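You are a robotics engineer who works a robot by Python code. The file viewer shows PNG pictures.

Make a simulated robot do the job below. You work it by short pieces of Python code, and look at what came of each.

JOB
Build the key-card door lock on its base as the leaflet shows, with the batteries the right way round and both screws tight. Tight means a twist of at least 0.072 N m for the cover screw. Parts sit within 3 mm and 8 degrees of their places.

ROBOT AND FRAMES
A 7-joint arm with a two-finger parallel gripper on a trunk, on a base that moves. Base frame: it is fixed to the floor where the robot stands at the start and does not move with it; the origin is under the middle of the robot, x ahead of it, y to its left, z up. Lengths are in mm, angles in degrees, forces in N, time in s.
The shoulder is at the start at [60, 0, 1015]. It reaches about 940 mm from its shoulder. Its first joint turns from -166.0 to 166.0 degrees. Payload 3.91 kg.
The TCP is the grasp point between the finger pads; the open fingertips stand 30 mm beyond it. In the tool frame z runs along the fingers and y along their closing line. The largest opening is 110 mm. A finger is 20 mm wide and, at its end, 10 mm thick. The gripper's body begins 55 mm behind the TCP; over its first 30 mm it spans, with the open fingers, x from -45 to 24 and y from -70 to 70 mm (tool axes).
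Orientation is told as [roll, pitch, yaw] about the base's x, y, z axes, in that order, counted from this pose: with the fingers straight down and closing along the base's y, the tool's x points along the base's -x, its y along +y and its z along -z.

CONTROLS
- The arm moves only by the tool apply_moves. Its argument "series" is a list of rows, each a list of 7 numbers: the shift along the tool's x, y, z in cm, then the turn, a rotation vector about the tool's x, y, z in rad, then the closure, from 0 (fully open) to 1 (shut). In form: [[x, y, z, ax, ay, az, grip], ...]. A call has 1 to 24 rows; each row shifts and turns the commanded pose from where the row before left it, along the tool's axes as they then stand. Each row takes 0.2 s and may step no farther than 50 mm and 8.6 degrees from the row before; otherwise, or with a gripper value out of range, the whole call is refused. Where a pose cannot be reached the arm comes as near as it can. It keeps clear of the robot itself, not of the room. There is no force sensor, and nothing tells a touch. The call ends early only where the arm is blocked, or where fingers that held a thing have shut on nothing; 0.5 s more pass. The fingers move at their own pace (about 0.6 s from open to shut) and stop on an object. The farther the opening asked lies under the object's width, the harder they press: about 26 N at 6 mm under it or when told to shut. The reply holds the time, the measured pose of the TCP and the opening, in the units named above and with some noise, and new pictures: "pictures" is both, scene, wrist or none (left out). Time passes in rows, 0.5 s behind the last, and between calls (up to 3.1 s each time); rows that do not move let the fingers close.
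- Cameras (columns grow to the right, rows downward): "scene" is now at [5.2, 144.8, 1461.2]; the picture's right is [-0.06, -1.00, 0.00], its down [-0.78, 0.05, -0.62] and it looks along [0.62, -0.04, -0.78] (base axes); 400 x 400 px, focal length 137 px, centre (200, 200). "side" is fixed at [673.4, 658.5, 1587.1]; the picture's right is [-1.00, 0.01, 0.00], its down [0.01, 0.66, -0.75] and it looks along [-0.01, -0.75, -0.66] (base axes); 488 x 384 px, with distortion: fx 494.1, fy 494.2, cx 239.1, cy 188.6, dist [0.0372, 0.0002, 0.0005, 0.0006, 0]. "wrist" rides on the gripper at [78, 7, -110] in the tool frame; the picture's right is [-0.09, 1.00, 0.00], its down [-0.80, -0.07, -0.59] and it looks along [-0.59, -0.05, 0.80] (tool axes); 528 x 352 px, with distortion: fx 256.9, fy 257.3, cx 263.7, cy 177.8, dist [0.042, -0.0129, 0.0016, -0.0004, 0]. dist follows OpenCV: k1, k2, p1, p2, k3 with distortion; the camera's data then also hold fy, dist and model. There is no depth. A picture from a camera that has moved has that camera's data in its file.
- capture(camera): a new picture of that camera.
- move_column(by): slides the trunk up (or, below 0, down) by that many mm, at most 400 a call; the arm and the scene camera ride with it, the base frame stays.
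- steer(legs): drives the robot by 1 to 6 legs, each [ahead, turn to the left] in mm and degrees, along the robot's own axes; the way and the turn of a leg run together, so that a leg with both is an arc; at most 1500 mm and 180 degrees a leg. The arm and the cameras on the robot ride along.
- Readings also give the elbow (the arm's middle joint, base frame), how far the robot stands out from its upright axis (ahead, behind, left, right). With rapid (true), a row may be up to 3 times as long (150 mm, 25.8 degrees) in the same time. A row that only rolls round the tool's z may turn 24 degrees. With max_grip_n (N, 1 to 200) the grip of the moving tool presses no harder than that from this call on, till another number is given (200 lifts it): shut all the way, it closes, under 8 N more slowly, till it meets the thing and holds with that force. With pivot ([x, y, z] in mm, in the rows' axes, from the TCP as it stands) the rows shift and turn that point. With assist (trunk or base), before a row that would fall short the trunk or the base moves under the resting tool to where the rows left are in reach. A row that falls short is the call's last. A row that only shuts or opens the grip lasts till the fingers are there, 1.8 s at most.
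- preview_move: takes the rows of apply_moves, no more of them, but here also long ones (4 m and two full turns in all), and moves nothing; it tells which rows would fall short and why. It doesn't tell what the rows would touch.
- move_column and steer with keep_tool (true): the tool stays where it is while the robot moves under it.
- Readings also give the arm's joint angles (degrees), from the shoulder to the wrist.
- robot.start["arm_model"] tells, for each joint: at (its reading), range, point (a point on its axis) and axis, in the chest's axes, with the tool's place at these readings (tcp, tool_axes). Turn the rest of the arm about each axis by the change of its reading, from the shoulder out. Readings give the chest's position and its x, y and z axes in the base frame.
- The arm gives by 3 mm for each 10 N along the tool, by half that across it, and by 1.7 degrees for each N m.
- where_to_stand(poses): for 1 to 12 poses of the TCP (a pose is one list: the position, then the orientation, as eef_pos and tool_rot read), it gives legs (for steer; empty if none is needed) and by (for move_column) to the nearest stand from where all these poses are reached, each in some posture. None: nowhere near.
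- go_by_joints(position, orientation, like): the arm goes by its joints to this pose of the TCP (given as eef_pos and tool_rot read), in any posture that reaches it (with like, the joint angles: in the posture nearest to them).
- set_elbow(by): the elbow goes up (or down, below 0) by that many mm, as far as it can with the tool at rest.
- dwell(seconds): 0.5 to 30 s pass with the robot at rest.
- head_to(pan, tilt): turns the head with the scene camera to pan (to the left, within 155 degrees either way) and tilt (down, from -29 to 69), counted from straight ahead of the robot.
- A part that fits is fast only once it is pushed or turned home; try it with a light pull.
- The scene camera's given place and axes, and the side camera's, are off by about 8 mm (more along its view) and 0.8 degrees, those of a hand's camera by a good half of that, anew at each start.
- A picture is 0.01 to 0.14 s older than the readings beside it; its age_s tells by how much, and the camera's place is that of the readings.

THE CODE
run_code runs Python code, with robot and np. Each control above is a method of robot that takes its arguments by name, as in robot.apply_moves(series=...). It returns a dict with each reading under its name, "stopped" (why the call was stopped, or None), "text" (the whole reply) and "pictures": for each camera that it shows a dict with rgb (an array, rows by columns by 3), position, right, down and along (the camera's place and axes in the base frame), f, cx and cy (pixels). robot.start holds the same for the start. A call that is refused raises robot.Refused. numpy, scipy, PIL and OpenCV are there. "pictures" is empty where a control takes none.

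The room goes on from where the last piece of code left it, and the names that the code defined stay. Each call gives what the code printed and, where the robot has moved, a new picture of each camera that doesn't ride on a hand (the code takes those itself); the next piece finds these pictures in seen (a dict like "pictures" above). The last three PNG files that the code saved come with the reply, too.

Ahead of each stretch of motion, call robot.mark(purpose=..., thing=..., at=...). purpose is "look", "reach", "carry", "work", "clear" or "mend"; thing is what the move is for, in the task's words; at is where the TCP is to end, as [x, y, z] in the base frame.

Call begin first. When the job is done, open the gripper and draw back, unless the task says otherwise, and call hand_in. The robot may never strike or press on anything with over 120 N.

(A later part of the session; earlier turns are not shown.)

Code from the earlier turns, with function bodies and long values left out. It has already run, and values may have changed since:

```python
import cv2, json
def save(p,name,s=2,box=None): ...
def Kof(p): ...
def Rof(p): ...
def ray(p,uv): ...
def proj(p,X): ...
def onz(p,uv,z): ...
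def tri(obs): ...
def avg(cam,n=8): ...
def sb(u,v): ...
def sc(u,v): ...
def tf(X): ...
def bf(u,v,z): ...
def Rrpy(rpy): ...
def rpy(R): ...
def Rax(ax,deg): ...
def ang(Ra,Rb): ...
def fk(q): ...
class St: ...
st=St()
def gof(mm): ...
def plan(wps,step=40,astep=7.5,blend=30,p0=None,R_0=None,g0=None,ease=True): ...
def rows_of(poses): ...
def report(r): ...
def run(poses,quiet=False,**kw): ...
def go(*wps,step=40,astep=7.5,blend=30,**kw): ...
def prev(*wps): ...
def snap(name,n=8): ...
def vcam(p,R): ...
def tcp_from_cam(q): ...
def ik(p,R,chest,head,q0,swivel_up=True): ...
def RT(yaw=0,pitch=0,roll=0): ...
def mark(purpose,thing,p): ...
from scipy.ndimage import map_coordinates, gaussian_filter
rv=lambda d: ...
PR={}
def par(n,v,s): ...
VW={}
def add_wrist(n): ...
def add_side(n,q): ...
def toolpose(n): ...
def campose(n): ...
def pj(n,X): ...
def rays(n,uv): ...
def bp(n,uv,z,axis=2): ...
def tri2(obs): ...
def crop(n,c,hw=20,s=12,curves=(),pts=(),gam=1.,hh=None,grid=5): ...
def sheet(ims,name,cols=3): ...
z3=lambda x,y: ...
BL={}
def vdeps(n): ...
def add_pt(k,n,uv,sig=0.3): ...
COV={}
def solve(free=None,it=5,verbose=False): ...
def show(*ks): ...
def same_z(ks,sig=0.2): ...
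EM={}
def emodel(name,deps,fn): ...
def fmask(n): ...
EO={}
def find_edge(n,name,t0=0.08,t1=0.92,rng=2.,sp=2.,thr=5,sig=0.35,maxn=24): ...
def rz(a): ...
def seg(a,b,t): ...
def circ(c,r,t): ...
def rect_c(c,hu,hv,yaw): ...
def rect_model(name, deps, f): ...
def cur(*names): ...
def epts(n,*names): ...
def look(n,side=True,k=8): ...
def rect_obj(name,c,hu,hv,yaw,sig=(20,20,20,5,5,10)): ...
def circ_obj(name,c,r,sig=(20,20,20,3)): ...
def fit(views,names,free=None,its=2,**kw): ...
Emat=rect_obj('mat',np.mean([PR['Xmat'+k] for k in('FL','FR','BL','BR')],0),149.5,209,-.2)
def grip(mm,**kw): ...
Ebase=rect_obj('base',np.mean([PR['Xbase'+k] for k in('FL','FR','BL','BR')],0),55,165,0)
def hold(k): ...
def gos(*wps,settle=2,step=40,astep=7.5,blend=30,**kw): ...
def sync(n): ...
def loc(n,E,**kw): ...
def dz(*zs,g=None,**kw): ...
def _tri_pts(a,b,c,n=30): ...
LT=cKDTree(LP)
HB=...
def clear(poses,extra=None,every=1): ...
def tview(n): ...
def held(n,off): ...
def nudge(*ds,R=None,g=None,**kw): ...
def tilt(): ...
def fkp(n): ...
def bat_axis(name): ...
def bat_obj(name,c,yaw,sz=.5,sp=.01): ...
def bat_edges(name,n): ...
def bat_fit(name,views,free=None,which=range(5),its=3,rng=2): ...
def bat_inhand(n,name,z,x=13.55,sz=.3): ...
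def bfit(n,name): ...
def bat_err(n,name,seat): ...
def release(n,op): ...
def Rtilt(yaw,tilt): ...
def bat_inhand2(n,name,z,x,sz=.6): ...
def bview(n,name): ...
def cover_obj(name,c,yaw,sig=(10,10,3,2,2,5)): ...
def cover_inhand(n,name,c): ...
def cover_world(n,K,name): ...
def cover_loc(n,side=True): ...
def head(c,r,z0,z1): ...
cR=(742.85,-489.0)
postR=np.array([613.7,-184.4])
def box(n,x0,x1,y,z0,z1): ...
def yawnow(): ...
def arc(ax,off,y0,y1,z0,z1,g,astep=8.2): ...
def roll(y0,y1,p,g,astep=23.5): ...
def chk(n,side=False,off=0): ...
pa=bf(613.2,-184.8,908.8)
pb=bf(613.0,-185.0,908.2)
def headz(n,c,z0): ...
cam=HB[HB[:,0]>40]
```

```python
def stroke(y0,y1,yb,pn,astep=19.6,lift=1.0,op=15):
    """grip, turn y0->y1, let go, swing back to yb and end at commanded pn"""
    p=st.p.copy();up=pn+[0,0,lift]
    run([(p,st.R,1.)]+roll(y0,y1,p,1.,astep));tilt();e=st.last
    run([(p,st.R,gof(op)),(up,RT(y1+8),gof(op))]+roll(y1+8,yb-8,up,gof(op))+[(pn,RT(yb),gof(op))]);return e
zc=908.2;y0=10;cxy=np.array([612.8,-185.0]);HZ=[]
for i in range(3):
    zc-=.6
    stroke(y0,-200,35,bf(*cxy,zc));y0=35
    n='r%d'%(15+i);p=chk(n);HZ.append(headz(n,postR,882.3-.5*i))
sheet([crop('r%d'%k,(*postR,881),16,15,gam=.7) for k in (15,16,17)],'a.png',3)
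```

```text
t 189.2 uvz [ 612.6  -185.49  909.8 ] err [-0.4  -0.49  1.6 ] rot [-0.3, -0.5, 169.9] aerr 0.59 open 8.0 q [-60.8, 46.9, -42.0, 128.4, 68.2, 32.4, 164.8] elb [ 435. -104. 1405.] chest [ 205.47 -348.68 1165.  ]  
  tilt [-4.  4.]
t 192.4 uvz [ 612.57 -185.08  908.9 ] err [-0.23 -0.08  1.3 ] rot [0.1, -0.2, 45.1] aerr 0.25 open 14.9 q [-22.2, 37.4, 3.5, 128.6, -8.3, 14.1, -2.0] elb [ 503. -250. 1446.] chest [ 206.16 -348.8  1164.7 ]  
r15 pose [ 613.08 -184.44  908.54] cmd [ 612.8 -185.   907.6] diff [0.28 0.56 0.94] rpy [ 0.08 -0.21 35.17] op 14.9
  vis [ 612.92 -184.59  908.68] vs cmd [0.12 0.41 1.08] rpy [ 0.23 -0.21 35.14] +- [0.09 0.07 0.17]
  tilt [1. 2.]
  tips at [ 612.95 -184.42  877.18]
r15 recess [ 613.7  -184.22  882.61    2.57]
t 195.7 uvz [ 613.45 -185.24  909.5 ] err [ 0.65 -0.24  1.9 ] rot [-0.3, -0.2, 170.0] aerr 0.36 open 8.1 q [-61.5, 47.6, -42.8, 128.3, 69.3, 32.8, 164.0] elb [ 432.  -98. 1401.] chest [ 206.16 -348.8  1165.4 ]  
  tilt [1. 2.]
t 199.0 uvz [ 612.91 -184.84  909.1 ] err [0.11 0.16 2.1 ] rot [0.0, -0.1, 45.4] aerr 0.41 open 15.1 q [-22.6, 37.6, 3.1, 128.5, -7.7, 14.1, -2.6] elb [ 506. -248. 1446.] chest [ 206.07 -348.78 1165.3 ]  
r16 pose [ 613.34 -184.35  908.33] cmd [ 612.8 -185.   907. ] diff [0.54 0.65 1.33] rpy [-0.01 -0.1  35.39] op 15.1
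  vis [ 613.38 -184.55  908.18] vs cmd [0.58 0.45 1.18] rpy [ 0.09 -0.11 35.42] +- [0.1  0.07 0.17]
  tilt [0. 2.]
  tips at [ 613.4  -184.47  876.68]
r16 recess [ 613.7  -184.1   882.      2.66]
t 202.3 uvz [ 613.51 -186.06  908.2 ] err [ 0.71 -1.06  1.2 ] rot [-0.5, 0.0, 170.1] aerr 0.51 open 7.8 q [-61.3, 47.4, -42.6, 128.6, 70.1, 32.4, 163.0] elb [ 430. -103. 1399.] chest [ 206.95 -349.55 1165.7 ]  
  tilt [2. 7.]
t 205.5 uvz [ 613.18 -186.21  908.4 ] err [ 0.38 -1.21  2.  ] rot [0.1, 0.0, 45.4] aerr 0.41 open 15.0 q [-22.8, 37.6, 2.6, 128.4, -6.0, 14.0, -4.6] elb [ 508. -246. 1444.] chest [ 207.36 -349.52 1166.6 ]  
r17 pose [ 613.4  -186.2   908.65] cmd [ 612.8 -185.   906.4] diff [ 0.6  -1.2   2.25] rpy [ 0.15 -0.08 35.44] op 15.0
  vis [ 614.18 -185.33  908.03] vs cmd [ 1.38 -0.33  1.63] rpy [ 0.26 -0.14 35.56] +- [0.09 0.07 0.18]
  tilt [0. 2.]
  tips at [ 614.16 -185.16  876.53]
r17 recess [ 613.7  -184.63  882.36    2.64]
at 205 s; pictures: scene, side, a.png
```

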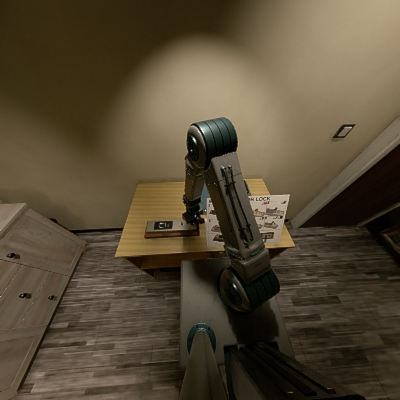

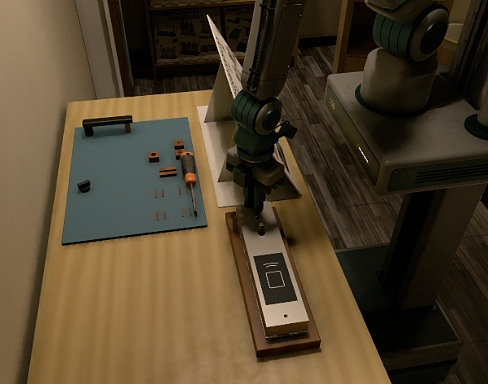

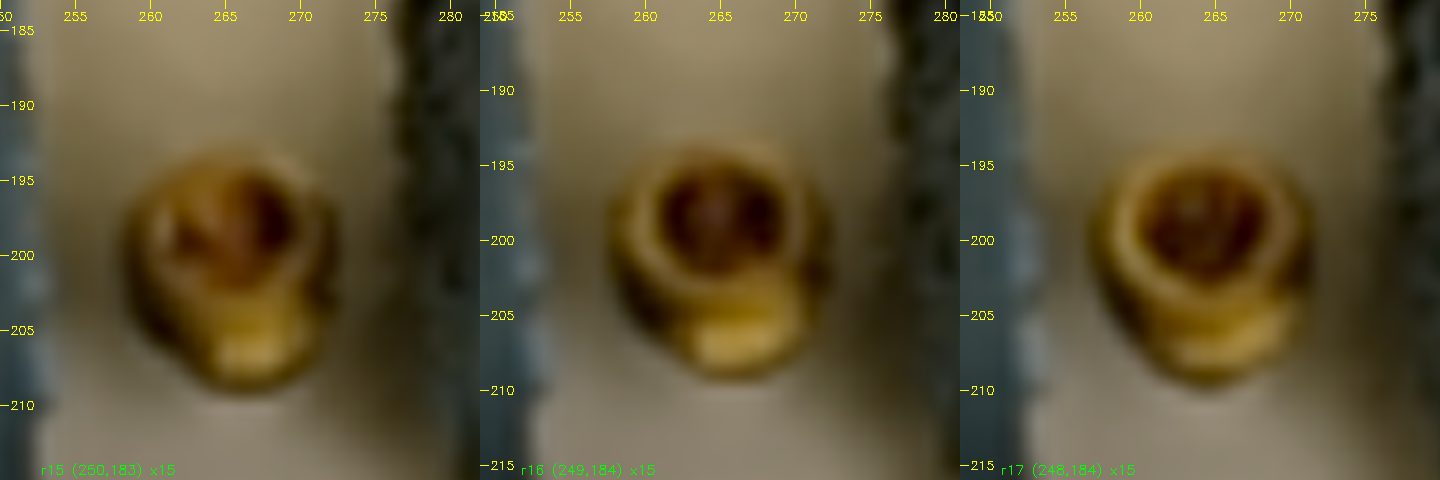

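```python
add_side('Sr17',avg('side',8))
def sdiff(a,b,box=(190,370,200,340),s=5):
    d=VW[b]['img'].astype(int)-VW[a]['img'].astype(int)
    return cv2.resize(np.clip(128+3*d[box[0]:box[1],box[2]:box[3]],0,255).astype(np.uint8),None,fx=s,fy=s,interpolation=cv2.INTER_CUBIC)
sheet([sdiff('Sr11','Sr17'),sdiff('Sr11','Sr17',(0,220,180,320),4)],'b.png',2)
def cfit(n,side=None):
    K=cover_obj('K'+n,PR['KP'][:3],PR['KP'][5],sig=(2,2,.02,.01,.01,1))
    for key in [k for k in BL if k[0]==n and k[1].startswith('K')]: BL.pop(key)
    hb=BL.pop((n,'h'+n),None)
    for i in range(2):
        for k in Ebase+['tabF']+Emat: find_edge(n,k,rng=2,t0=.01,t1=.99,maxn=50)
        for k in K['top']+K['pan']: find_edge(n,k,rng=2,t0=.01,t1=.99,maxn=50)
        if side:
            for k in K['top']+K['pan']: find_edge(side,k,rng=1.2)
        solve(['dp_'+n,'dr_'+n,'K'+n])
    print(n,'cover',PR['K'+n][[0,1,5]],'holes',K['X']([(0,-131,0),(0,131,0)])[:,:2].ravel(),'tips',held(n,(0,0,-31.5)),COV['dp_'+n]);return K
for n in ('r7','r11','r14','r15','r16','r17'):
    K=cfit(n,'S'+n if 'S'+n in VW else None);headz(n,postR,882.5)
sheet([crop('r17',(240,240),130,5,hh=100,curves=cur(*K['top'][:0],*K['big'],*K['knob']),pts=[q for k in EO if k[0]=='r17' and k in BL for q in EO[k]],gam=.8)],'a.png',1)
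```

```text
r7 cover [613.19 -54.02  -0.19] holes [ 612.75 -185.02  613.63   76.98] tips [ 611.44 -184.5   881.71] [0.1  0.07 0.1 ]
r7 recess [ 613.7  -184.02  883.09    2.77]
r11 cover [613.16 -54.08  -0.22] holes [ 612.66 -185.08  613.66   76.92] tips [ 613.86 -183.45  883.01] [0.1  0.07 0.1 ]
r11 recess [ 613.7  -184.1   882.75    2.64]
r14 cover [613.2  -54.16  -0.23] holes [ 612.67 -185.16  613.74   76.84] tips [ 613.73 -184.23  879.04] [0.1  0.08 0.11]
r14 recess [ 613.7  -184.23  882.14    2.7 ]
r15 cover [612.98 -53.7   -0.12] holes [ 612.7  -184.7   613.26   77.3 ] tips [ 612.6  -184.21  877.37] [0.1  0.06 0.11]
r15 recess [ 613.7  -184.11  881.9     2.72]
r16 cover [613.06 -53.6   -0.11] holes [ 612.81 -184.6   613.32   77.4 ] tips [ 612.98 -184.18  876.82] [0.1  0.06 0.11]
r16 recess [ 613.7  -183.6   881.35    2.67]
r17 cover [612.95 -53.57  -0.36] holes [ 612.13 -184.57  613.77   77.42] tips [ 613.26 -184.74  876.61] [0.09 0.06 0.11]
r17 recess [ 613.7  -183.7   880.71    2.68]
at 205 s; pictures: b.png, a.png
```

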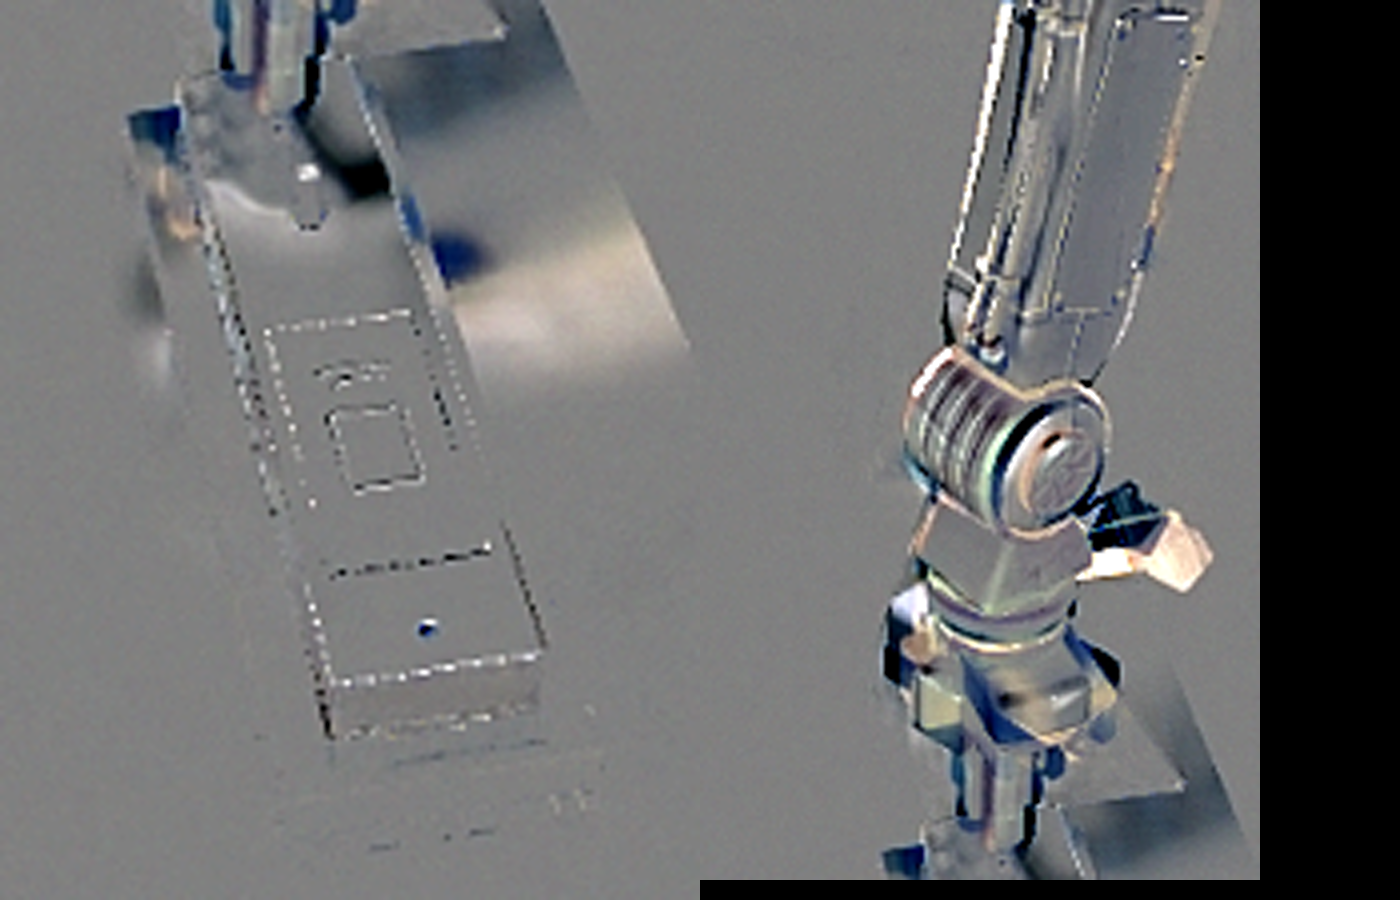

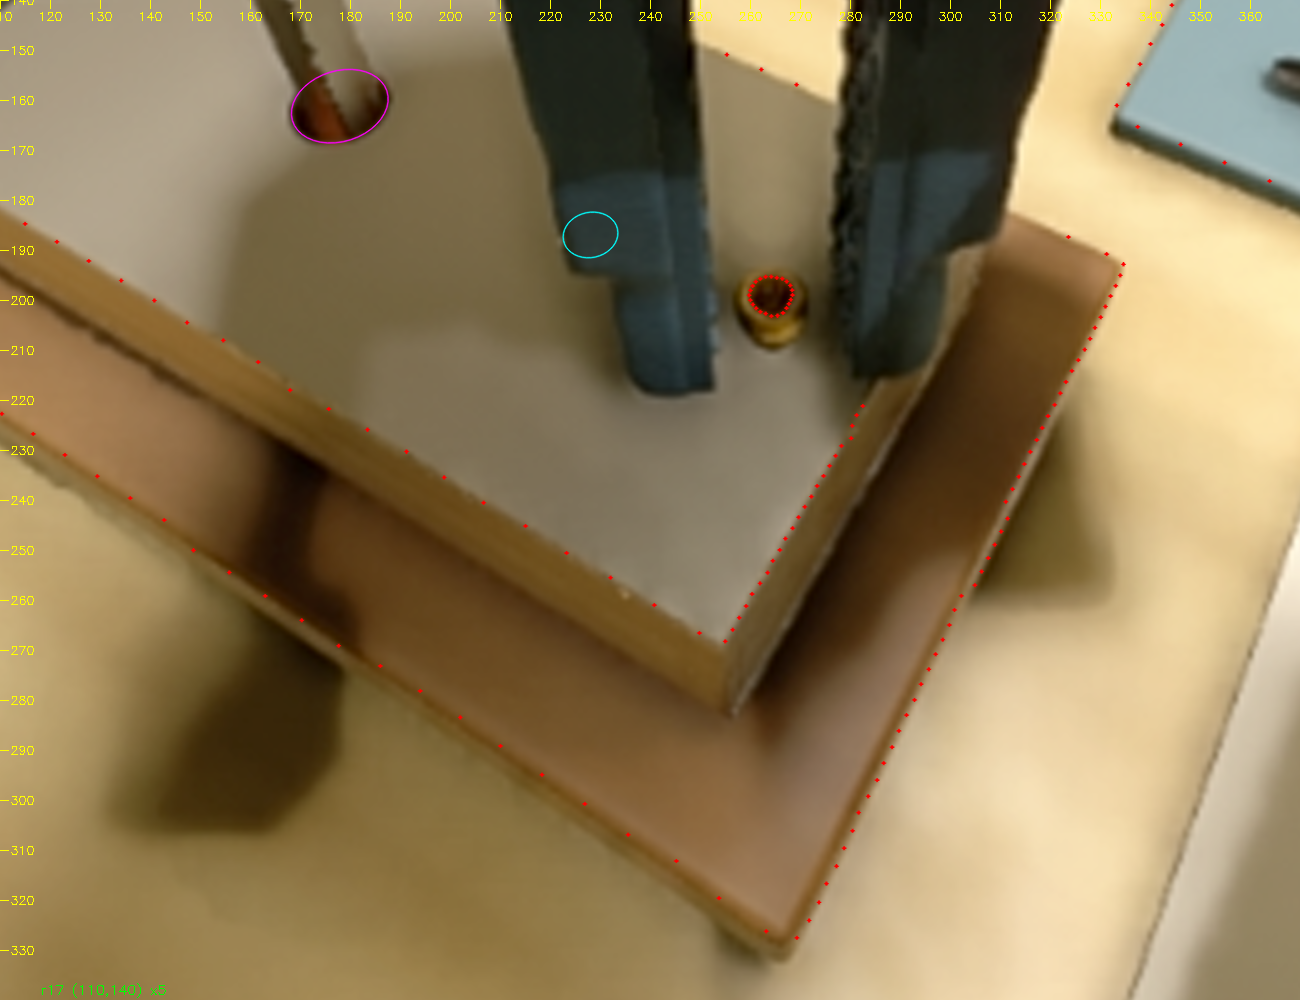

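```python
def chk2(n,c,z0,side=True):
    look(n,side=side);tview(n);tilt();K=cfit(n,'S'+n if side else None);return headz(n,c,z0),K
cxy=np.array([612.9,-184.7])
run([(bf(*cxy,907.4),st.R,st.g)],quiet=True)
for i in range(2):
    e=stroke(35,-200,35,bf(*cxy,907.2),lift=1.5)
    n='r%d'%(18+i);z,K=chk2(n,postR,880.3-.5*i)
sheet([crop('r%d'%k,(*postR,879),16,15,gam=.7) for k in (17,18,19)]+[crop('r19',(*postR,879),16,15,gam=.7,curves=cur(*K['R'])),crop('r2',(*cR,843.5),16,15,gam=.7)],'a.png',3)
```

```text
t 209.3 uvz [ 612.82 -185.94  908.5 ] err [-0.08 -1.24  1.1 ] rot [-0.1, -0.3, 169.9] aerr 0.33 open 7.7 q [-62.1, 47.9, -43.5, 128.3, 69.4, 33.4, 164.3] elb [ 428.  -95. 1398.] chest [ 207.24 -349.6  1166.2 ]  
  tilt [-1.  1.]
t 212.5 uvz [ 614.29 -183.96  907.3 ] err [1.39 0.74 0.1 ] rot [-0.1, -0.1, 45.3] aerr 0.33 open 14.9 q [-23.4, 37.5, 2.2, 128.3, -5.3, 14.1, -4.8] elb [ 506. -245. 1444.] chest [ 206.86 -350.04 1165.6 ]  
r18 pose [ 613.92 -183.77  907.55] cmd [ 612.9 -184.7  907.2] diff [1.02 0.93 0.35] rpy [-0.   -0.13 35.26] op 14.9
  tilt [0. 2.]
r18 cover [613.01 -53.53  -0.36] holes [ 612.19 -184.53  613.83   77.47] tips [ 613.32 -183.53  876.31] [0.1  0.06 0.11]
r18 recess [ 613.7  -184.1   880.46    2.87]
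t 216.3 uvz [ 612.1  -184.29  907.9 ] err [-0.8   0.41  0.7 ] rot [-0.4, -0.2, 170.3] aerr 0.54 open 8.1 q [-62.3, 48.1, -43.7, 128.5, 70.4, 33.4, 163.0] elb [ 430.  -93. 1401.] chest [ 206.48 -349.87 1165.  ]  
  tilt [3. 5.]
t 219.9 uvz [ 612.6  -185.49  909.7 ] err [-0.3  -0.79  2.5 ] rot [0.0, -0.2, 45.1] aerr 0.22 open 15.2 q [-23.7, 37.3, 1.6, 128.5, -3.8, 14.1, -6.3] elb [ 505. -242. 1446.] chest [ 206.12 -350.21 1164.6 ]  
r19 pose [ 613.1  -185.5   909.84] cmd [ 612.9 -184.7  907.2] diff [ 0.2  -0.8   2.64] rpy [-0.03 -0.2  35.13] op 15.2
  tilt [0. 1.]
r19 cover [613.22 -53.9   -0.53] holes [ 612.01 -184.9   614.44   77.09] tips [ 612.89 -185.34  877.67] [0.09 0.06 0.11]
r19 recess [ 613.7  -183.34  879.7     2.85]
at 220 s; pictures: scene, side, a.png
```

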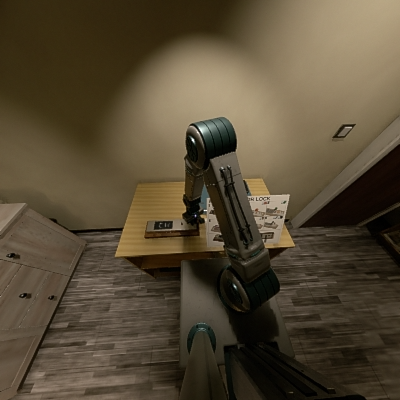

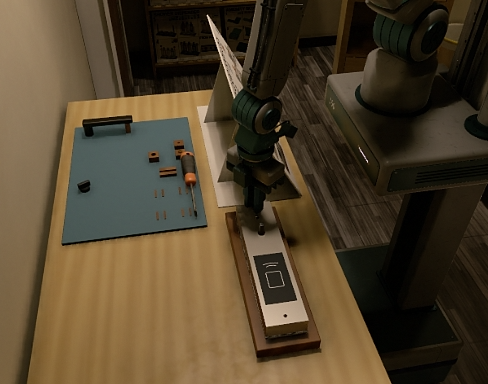

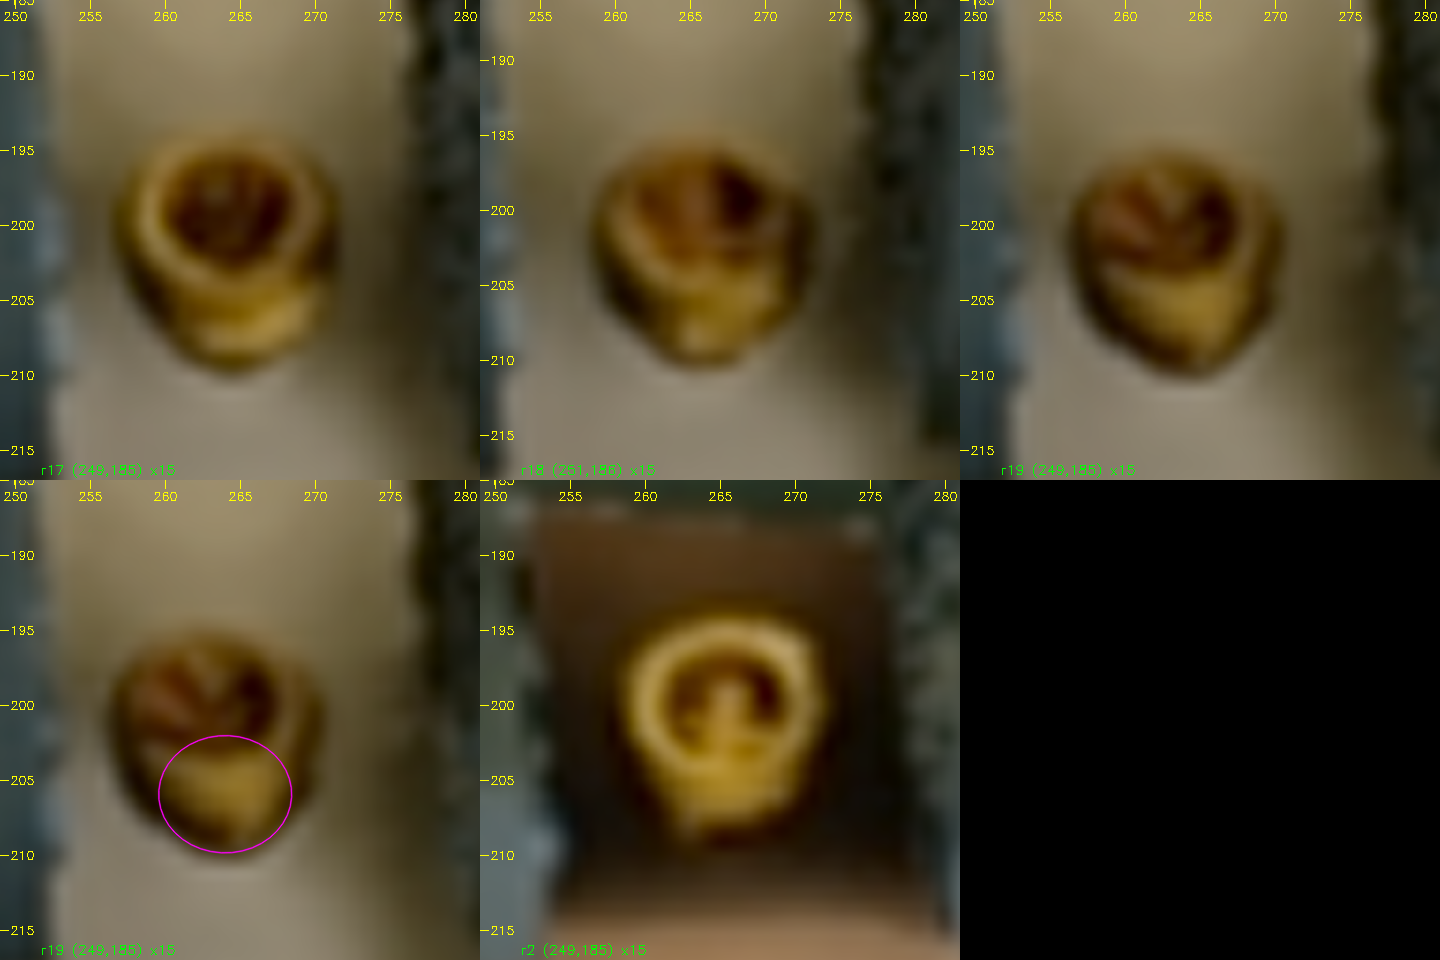

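```python
cxy=np.array([612.7,-184.5])
for i in range(2):
    e=stroke(35,-200,35,bf(*cxy,907.0),lift=1.5)
    n='r%d'%(20+i);z,K=chk2(n,postR,879.3-.5*i)
    if held(n,(0,0,-31.5))[2]<876.4: break
sheet([crop('r%d'%k,(*postR,878),16,15,gam=.7) for k in (19,20,21) if 'r%d'%k in VW],'a.png',3)
```

```text
t 223.1 uvz [ 614.02 -184.32  909.1 ] err [1.12 0.38 1.9 ] rot [-0.1, 0.2, 170.0] aerr 0.22 open 7.2 q [-62.9, 48.1, -44.2, 128.5, 70.1, 33.4, 163.6] elb [ 430.  -96. 1398.] chest [ 207.61 -349.26 1165.  ]  
  tilt [2. 6.]
t 226.9 uvz [ 612.56 -185.69  909.6 ] err [-0.14 -1.19  2.6 ] rot [0.1, 0.1, 45.3] aerr 0.33 open 15.2 q [-24.2, 37.5, 1.0, 128.4, -2.3, 14.1, -7.8] elb [ 504. -240. 1444.] chest [ 207.42 -349.73 1165.4 ]  
r20 pose [ 612.91 -185.41  909.27] cmd [ 612.7 -184.5  907. ] diff [ 0.21 -0.91  2.27] rpy [ 0.08  0.03 35.32] op 15.2
  tilt [0. 1.]
r20 cover [613.31 -54.07  -0.45] holes [ 612.29 -185.06  614.34   76.93] tips [ 612.87 -184.94  877.11] [0.09 0.06 0.11]
r20 recess [ 613.7  -183.74  879.59    2.73]
t 230.3 uvz [ 612.61 -184.28  909.  ] err [-0.09  0.22  2.  ] rot [0.0, 0.0, 170.0] aerr 0.00 open 8.2 q [-63.4, 48.6, -44.8, 128.4, 70.6, 34.1, 163.3] elb [ 425.  -90. 1395.] chest [ 206.73 -350.22 1165.5 ]  
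  tilt [-3.  2.]
t 233.6 uvz [ 612.43 -184.14  909.2 ] err [-0.27  0.36  2.2 ] rot [0.1, 0.2, 45.6] aerr 0.64 open 14.8 q [-24.4, 37.4, 1.0, 128.4, -2.2, 14.2, -7.9] elb [ 507. -239. 1446.] chest [ 207.   -350.37 1165.3 ]  
r21 pose [ 612.94 -184.23  909.44] cmd [ 612.7 -184.5  907. ] diff [0.24 0.27 2.44] rpy [ 0.05  0.07 35.61] op 14.8
  tilt [0. 1.]
r21 cover [613.48 -53.91  -0.34] holes [ 612.7  -184.91  614.26   77.09] tips [ 612.24 -183.65  877.62] [0.1  0.07 0.12]
r21 recess [ 613.7  -184.07  879.98    2.79]
at 234 s; pictures: scene, side, a.png
```

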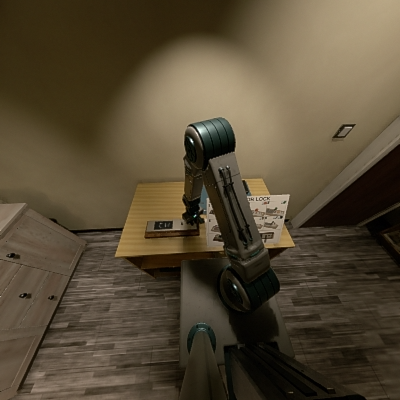

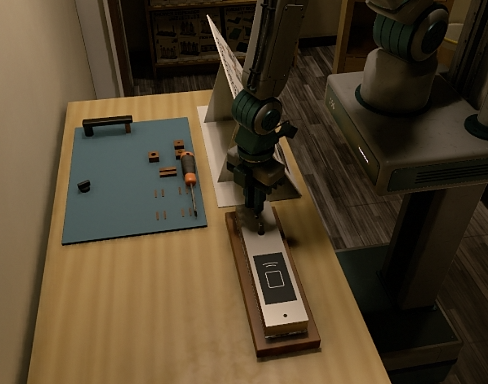

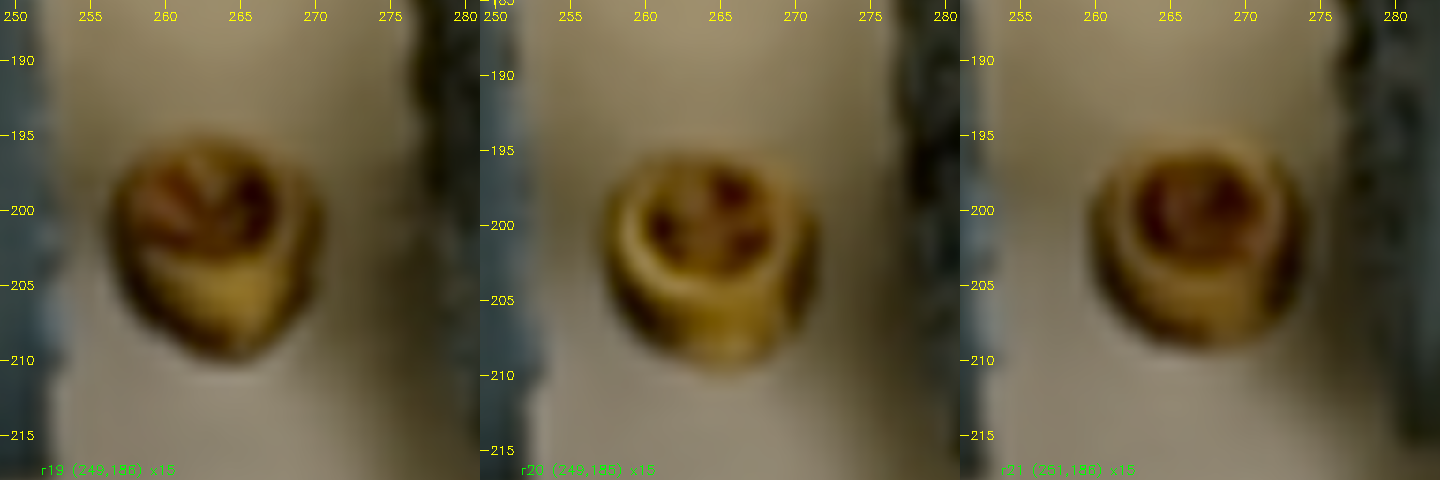

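```python
def hz2(n,y=-131,z0=881):
    q=PR['K'+n];c=q[:3]+rz(q[5])@np.array([0,y,0]);uv=pj(n,PR['h'+n][:3])[0];o,D=rays(n,uv);D=D[0];h=D[:2]/np.linalg.norm(D[:2])
    s=(c[:2]-o[:2])@h/np.linalg.norm(D[:2]);X=o+s*D;return X[2],np.cross(h,X[:2]-c[:2])
for n,a in zip(('r7','r11','r14','r15','r16','r17','r18','r19','r20','r21'),np.cumsum([0,200,200,210,235,235,235,235,235,235])): print(n,a,np.round(hz2(n),2),round(a/360*.8,2))
sheet([sdiff('Sr11','Sr19'),sdiff('Sr11','Sr21')],'b.png',2)
```

```text
r7 0 [884.83   0.92] 0.0
r11 200 [884.7   0.9] 0.44
r14 400 [884.03   0.84] 0.89
r15 610 [883.85   0.02] 1.36
r16 845 [883.5    0.43] 1.88
r17 1080 [883.74  -0.05] 2.4
r18 1315 [883.06  -0.37] 2.92
r19 1550 [883.51   0.49] 3.44
r20 1785 [882.81   0.43] 3.97
r21 2020 [882.18   0.24] 4.49
at 234 s; pictures: b.png
```

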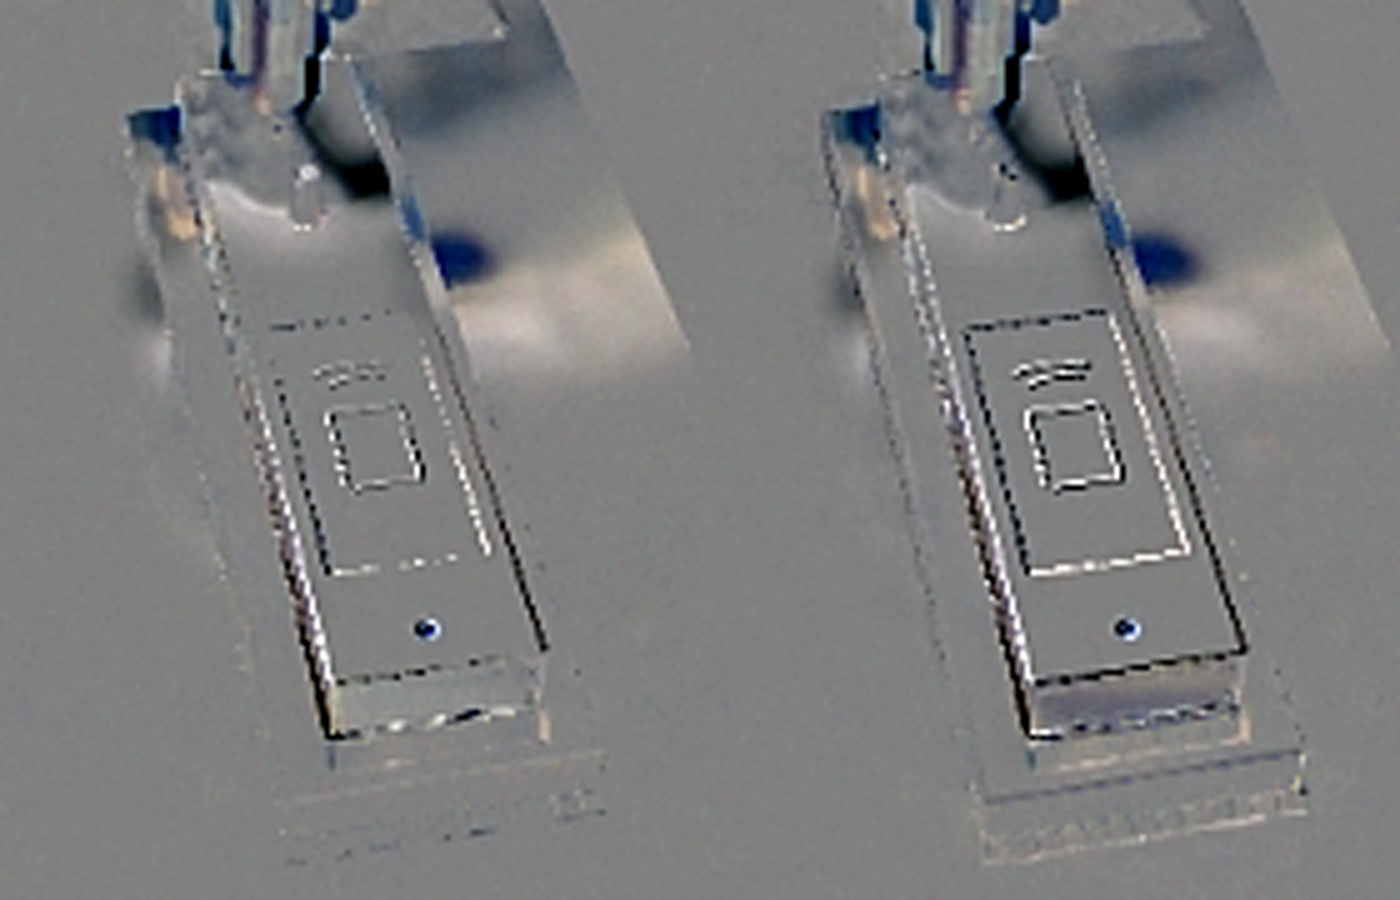

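```python
axR=np.array([613.1,-184.2])
def stroke2(n,y0,y1,yb,pn,ax,z0,astep=19.6,lift=1.8,op=15,pre=None):
    p=st.p.copy() if pre is None else pre;up=pn+[0,0,lift]
    run(([] if pre is None else [(p,st.R,st.g)]*2)+[(p,st.R,1.)]+roll(y0,y1,p,1.,astep),quiet=True);print('end of turn: op',st.last['opening'],'rot',st.last['tool_rot']);tilt()
    look(n+'e',side=False);tview(n+'e')
    run([(p,st.R,gof(op)),(up,RT(y1+8),gof(op))]+roll(y1+8,yb-8,up,gof(op))+[(pn,RT(yb),gof(op))],quiet=True)
    cfit(n+'e');return chk2(n,ax,z0)
cxy=np.array([613.1,-184.7])
z,K=stroke2('r22',35,-200,35,bf(*cxy,906.3),axR,880.3,pre=bf(*cxy,906.1))
sheet([crop(k,(*axR,878.5),16,15,gam=.7) for k in ('r21','r22e','r22')],'a.png',3)
```

```text
end of turn: op 8.2 rot [-0.1, -0.1, 169.9]
  tilt [-3.  2.]
r22e pose [ 613.96 -184.9   907.8 ] cmd [ 613.1 -184.7  906.1] diff [ 0.86 -0.2   1.7 ] rpy [ -0.14  -0.22 160.  ] op 8.2
r22e cover [612.67 -53.94  -0.44] holes [ 611.66 -184.93  613.68   77.06] tips [ 613.47 -184.15  876.49] [0.1  0.08 0.18]
r22 pose [ 614.53 -184.92  908.32] cmd [ 613.1 -184.7  906.3] diff [ 1.43 -0.22  2.02] rpy [ 0.12  0.03 35.61] op 14.9
  tilt [2. 1.]
r22 cover [613.54 -54.3   -0.27] holes [ 612.93 -185.3   614.15   76.7 ] tips [ 614.14 -184.24  876.14] [0.1  0.06 0.11]
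r22 recess [ 613.1  -184.82  882.11    2.69]
at 241 s; pictures: scene, side, a.png
```

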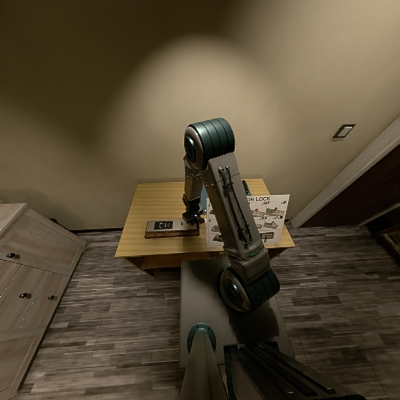

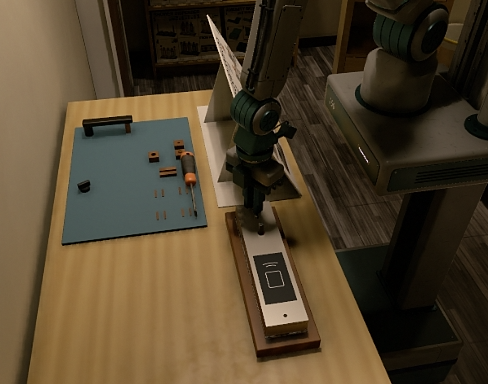

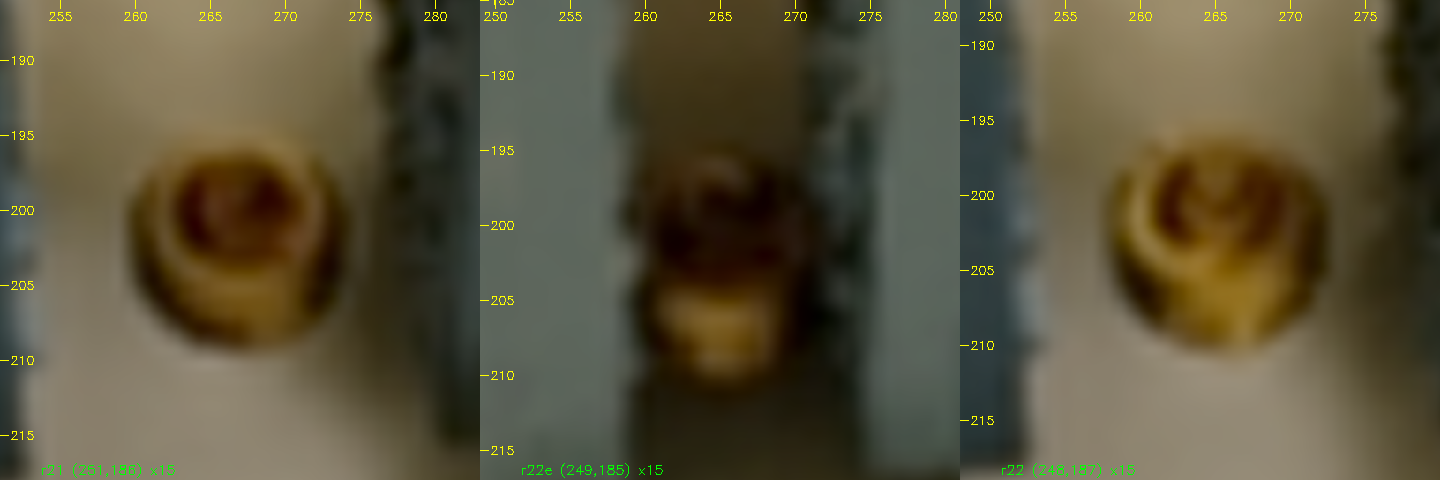

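```python
BC=np.array([614.,-53.4,0])
def bfit2(n,side=None,b0=(0,0,0),k0=None,quiet=False):
    par('B'+n,b0,(3,3,1));Xb=lambda X:BC+(np.array(X,float)-BC)@rz(PR['B'+n][2]).T+[*PR['B'+n][:2],0]
    Eb=[]
    for k in Ebase: emodel(k+'@'+n,['B'+n],lambda t,k=k:Xb(EM[k][1](t)));Eb.append(k+'@'+n)
    k0=PR['KP'] if k0 is None else k0
    K=cover_obj('K'+n,(k0[0],k0[1],875.67),k0[5],sig=(2,2,.02,.01,.01,1))
    for key in [k for k in BL if k[0] in(n,side)]: BL.pop(key)
    for i in range(2):
        for k in Eb+['tabF']+Emat+K['top']+K['pan']: find_edge(n,k,rng=2-.5*i,t0=.01,t1=.99,maxn=50)
        if side:
            for k in K['top']+K['pan']+Eb: find_edge(side,k,rng=1.2,maxn=40)
        solve(['dp_'+n,'dr_'+n,'K'+n,'B'+n])
    inv=lambda X:BC+(np.array(X,float)-BC-[*PR['B'+n][:2],0])@rz(PR['B'+n][2])
    K['Xb']=Xb;K['inv']=inv;K['Eb']=Eb
    if not quiet: print(n,'base',PR['B'+n],'holes(base frame)',inv(K['X']([(0,-131,0),(0,131,0)]))[:,:2].ravel(),'tips',held(n,(0,0,-31.5)))
    return K
KK={}
for n in ('r5','r7','r8','r11','r17','r18','r19','r20','r21','r22'):
    K=KK[n]=bfit2(n,'S'+n)
    if n not in('r5',): c=K['Xb']([613.3,-184.2,0]);headz(n,c[:2],881 if n>'r17' and len(n)>2 else 883.5);print('     axis',c[:2])
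sheet([sdiff('Sr11','Sr21'),sdiff('Sr11','Sr22')],'b.png',2)
```

```text
r5 base [-0.22 -0.23  0.22] holes(base frame) [ 612.49 -184.93  614.2    77.06] tips [ 612.56 -184.26  893.29]
r7 base [-0.31 -0.37  0.26] holes(base frame) [ 612.48 -184.87  614.44   77.12] tips [ 611.43 -184.81  881.79]
r7 recess [ 613.58 -184.29  883.34    2.78]
     axis [ 613.58 -184.58]
r8 base [-0.19 -0.11  0.3 ] holes(base frame) [ 612.29 -185.3   614.49   76.69] tips [ 614.97 -183.25  881.23]
r8 recess [ 613.78 -184.72  883.32    2.87]
     axis [ 613.78 -184.31]
r11 base [-0.24 -0.27  0.25] holes(base frame) [ 612.45 -185.04  614.38   76.95] tips [ 613.98 -183.72  883.  ]
r11 recess [ 613.62 -184.39  883.09    2.63]
     axis [ 613.62 -184.47]
r17 base [-0.39 -0.75  0.16] holes(base frame) [ 612.08 -184.17  614.6    77.82] tips [ 613.02 -185.25  877.02]
r17 recess [ 613.28 -184.31  881.49    2.67]
     axis [ 613.28 -184.95]
r18 base [-0.43 -0.62  0.15] holes(base frame) [ 612.2  -184.29  614.61   77.7 ] tips [ 613.07 -184.08  876.74]
r18 recess [ 613.2  -184.45  881.24    2.72]
     axis [ 613.2  -184.82]
r19 base [-0.44 -0.55  0.17] holes(base frame) [ 612.1  -184.76  615.24   77.23] tips [ 612.86 -185.86  877.85]
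r19 recess [ 613.25 -183.86  880.67    2.98]
     axis [ 613.25 -184.75]
r20 base [-0.3  -0.79  0.21] holes(base frame) [ 612.2  -184.77  615.14   77.22] tips [ 612.87 -185.55  877.31]
r20 recess [ 613.48 -184.49  880.22    2.72]
     axis [ 613.48 -184.99]
r21 base [-0.04 -1.1   0.23] holes(base frame) [ 612.39 -184.57  614.79   77.42] tips [ 612.32 -184.55  877.77]
r21 recess [ 613.77 -184.95  880.16    2.77]
     axis [ 613.77 -185.3 ]
r22 base [-0.07 -0.97  0.23] holes(base frame) [ 612.3  -184.73  614.82   77.26] tips [ 613.8  -184.82  876.55]
r22 recess [ 613.76 -184.84  880.58    2.73]
     axis [ 613.76 -185.18]
at 241 s; pictures: b.png
```

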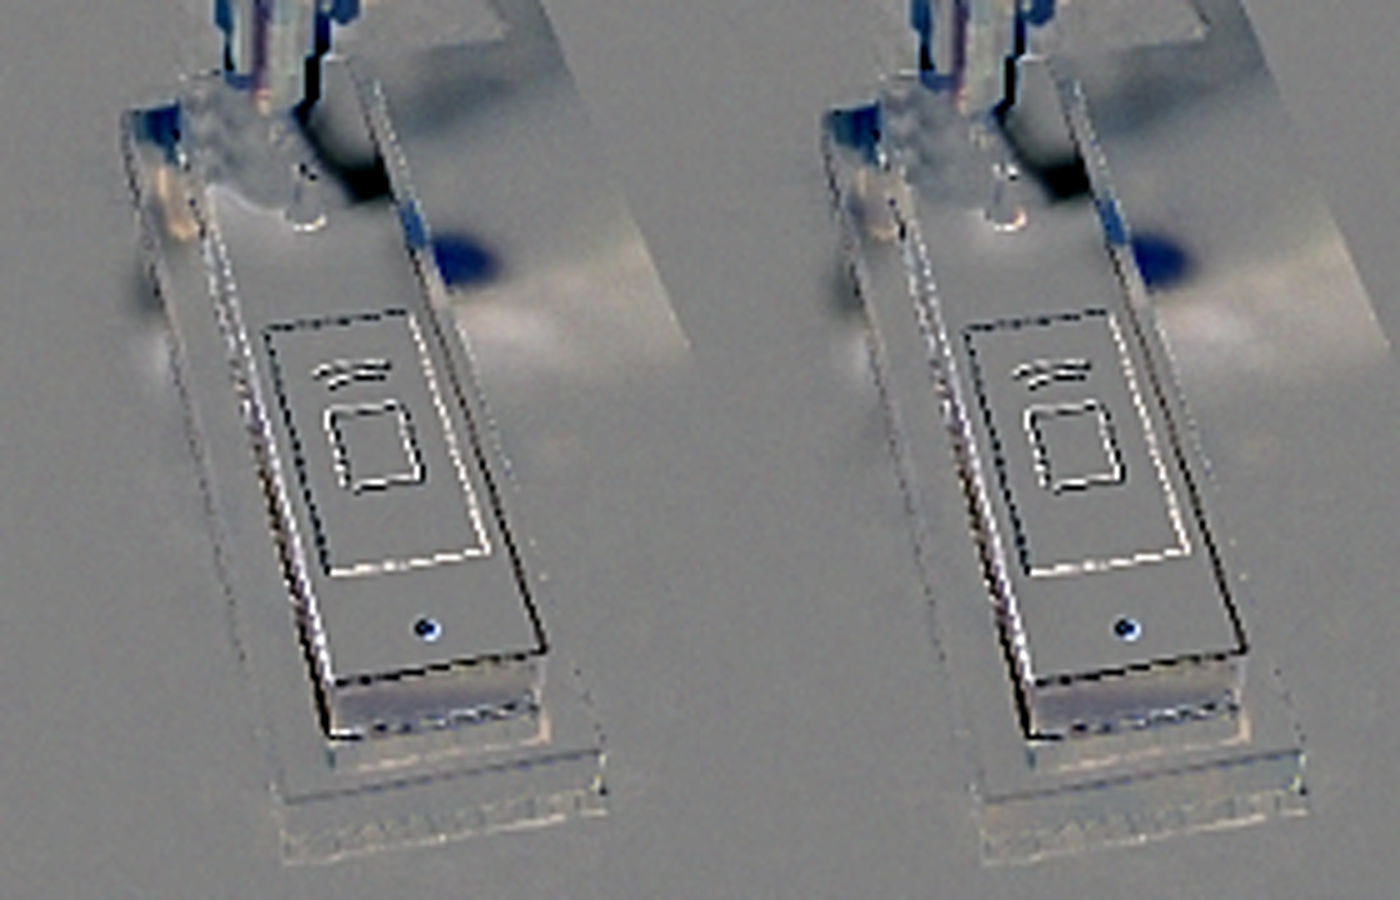

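```python
from scipy.signal import fftconvolve
def dec(im,sig=.8,it=12):
    x=(im.astype(float)/255)**2.2+1e-4;e=x.copy();G=lambda a:gaussian_filter(a,(sig,sig,0))
    for i in range(it): e=e*G(x/G(e))
    return e
def zoom(n,uv,hw=9,s=20,it=10,lab=None):
    x,y=int(round(uv[0])),int(round(uv[1]));e=dec(VW[n]['img'][y-20:y+21,x-20:x+21],it=it)
    e=e/np.percentile(e[14:27,14:27,0],99);e=(255*np.clip(e,0,1)**(1/2.6)).astype(np.uint8)
    o=cv2.warpAffine(e,np.array([[s,0,-(uv[0]-x+20-hw)*s],[0,s,-(uv[1]-y+20-hw+2)*s]],float),(2*hw*s,2*hw*s),flags=cv2.INTER_LANCZOS4);cv2.putText(o,lab or n,(4,14),0,.5,(0,255,0),1);return o
ns=['r1','r2','r11','r14','r15','r16','r17','r18','r19','r20','r21','r22']
headz('r1',cR,844)
sheet([zoom(n,pj(n,PR['h'+n][:3])[0]) for n in ns],'a.png',4)
```

```text
r1 recess [ 742.85 -489.24  844.46    2.62]
at 241 s; pictures: a.png
```

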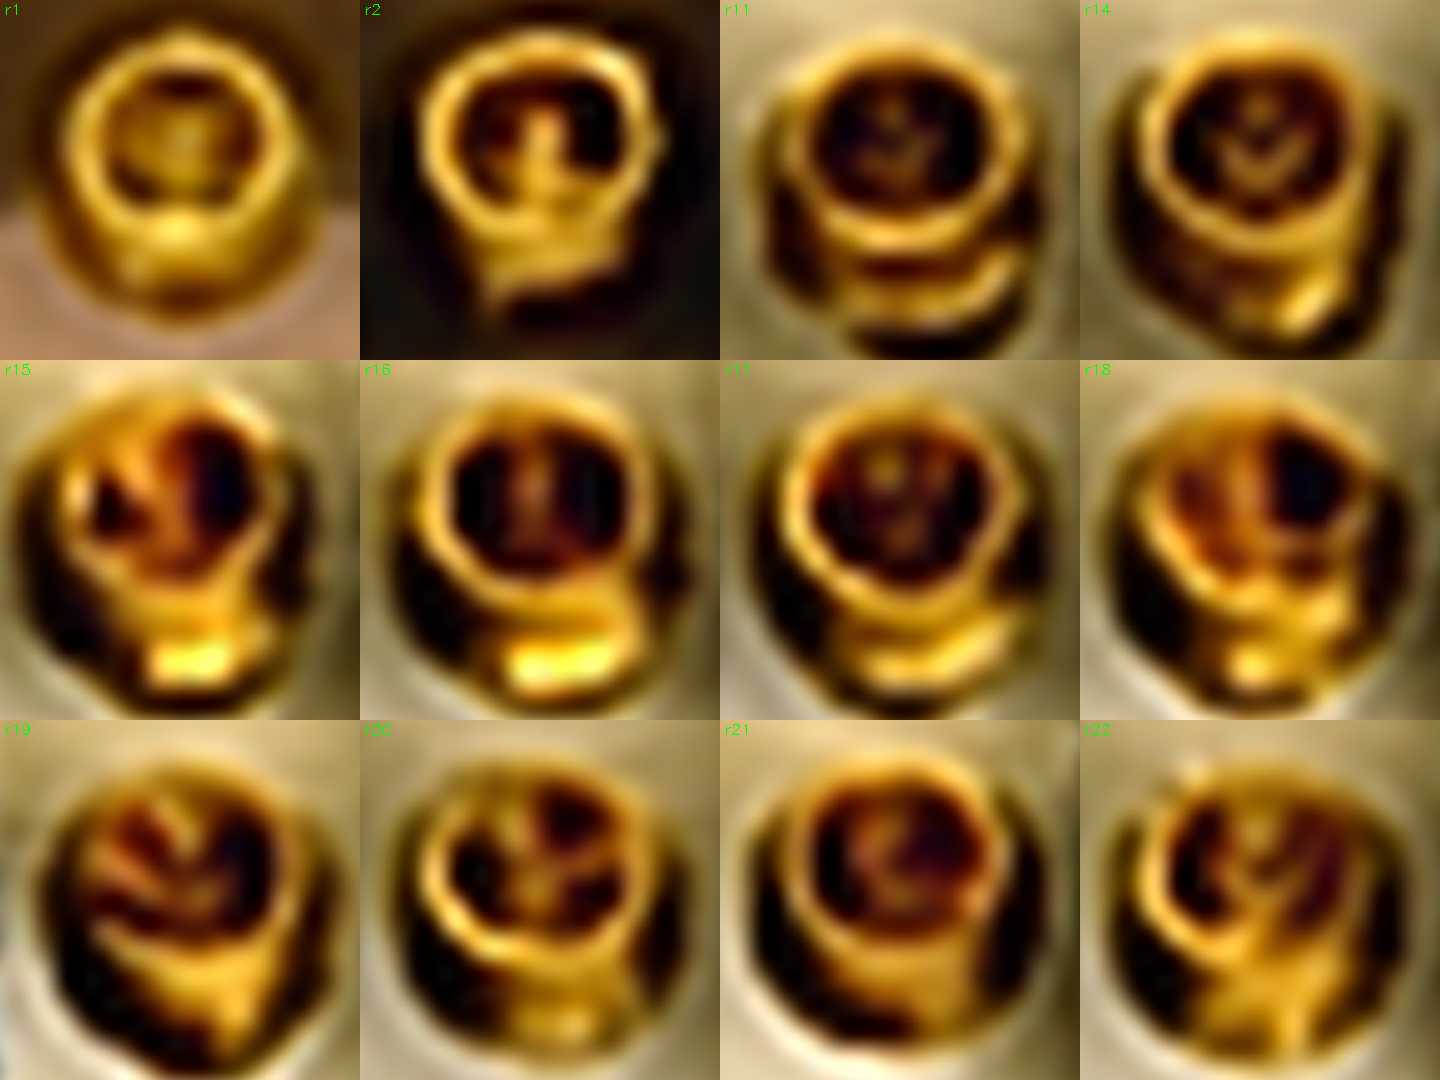

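```python
pc=bf(612.9,-185.0,906.5)
def peek(n,k=32): snap(n,k);add_wrist(n);tview(n);print(n,'op',st.last['opening'],'z',VW[n]['p'][2].round(2),'yaw err',round((rpy(VW[n]['R'])[2]-yawnow()+180)%360-180,2),end=' ');tilt()
run([(pc,st.R,1.),(pc,st.R,1.)]+roll(35,10,pc,1.,13),quiet=True);peek('r23')
run(roll(10,-35,pc,1.,15),quiet=True);peek('r24')
sheet([zoom(n,(265,200)) for n in ('r5','r7','r8','r9','r12','r13','r23','r24')],'a.png',4)
```

```text
r23 op 7.5 z 908.57 yaw err 0.29   tilt [1. 1.]
r24 op 7.5 z 908.68 yaw err 0.7   tilt [2. 2.]
at 243 s; pictures: scene, side, a.png
```

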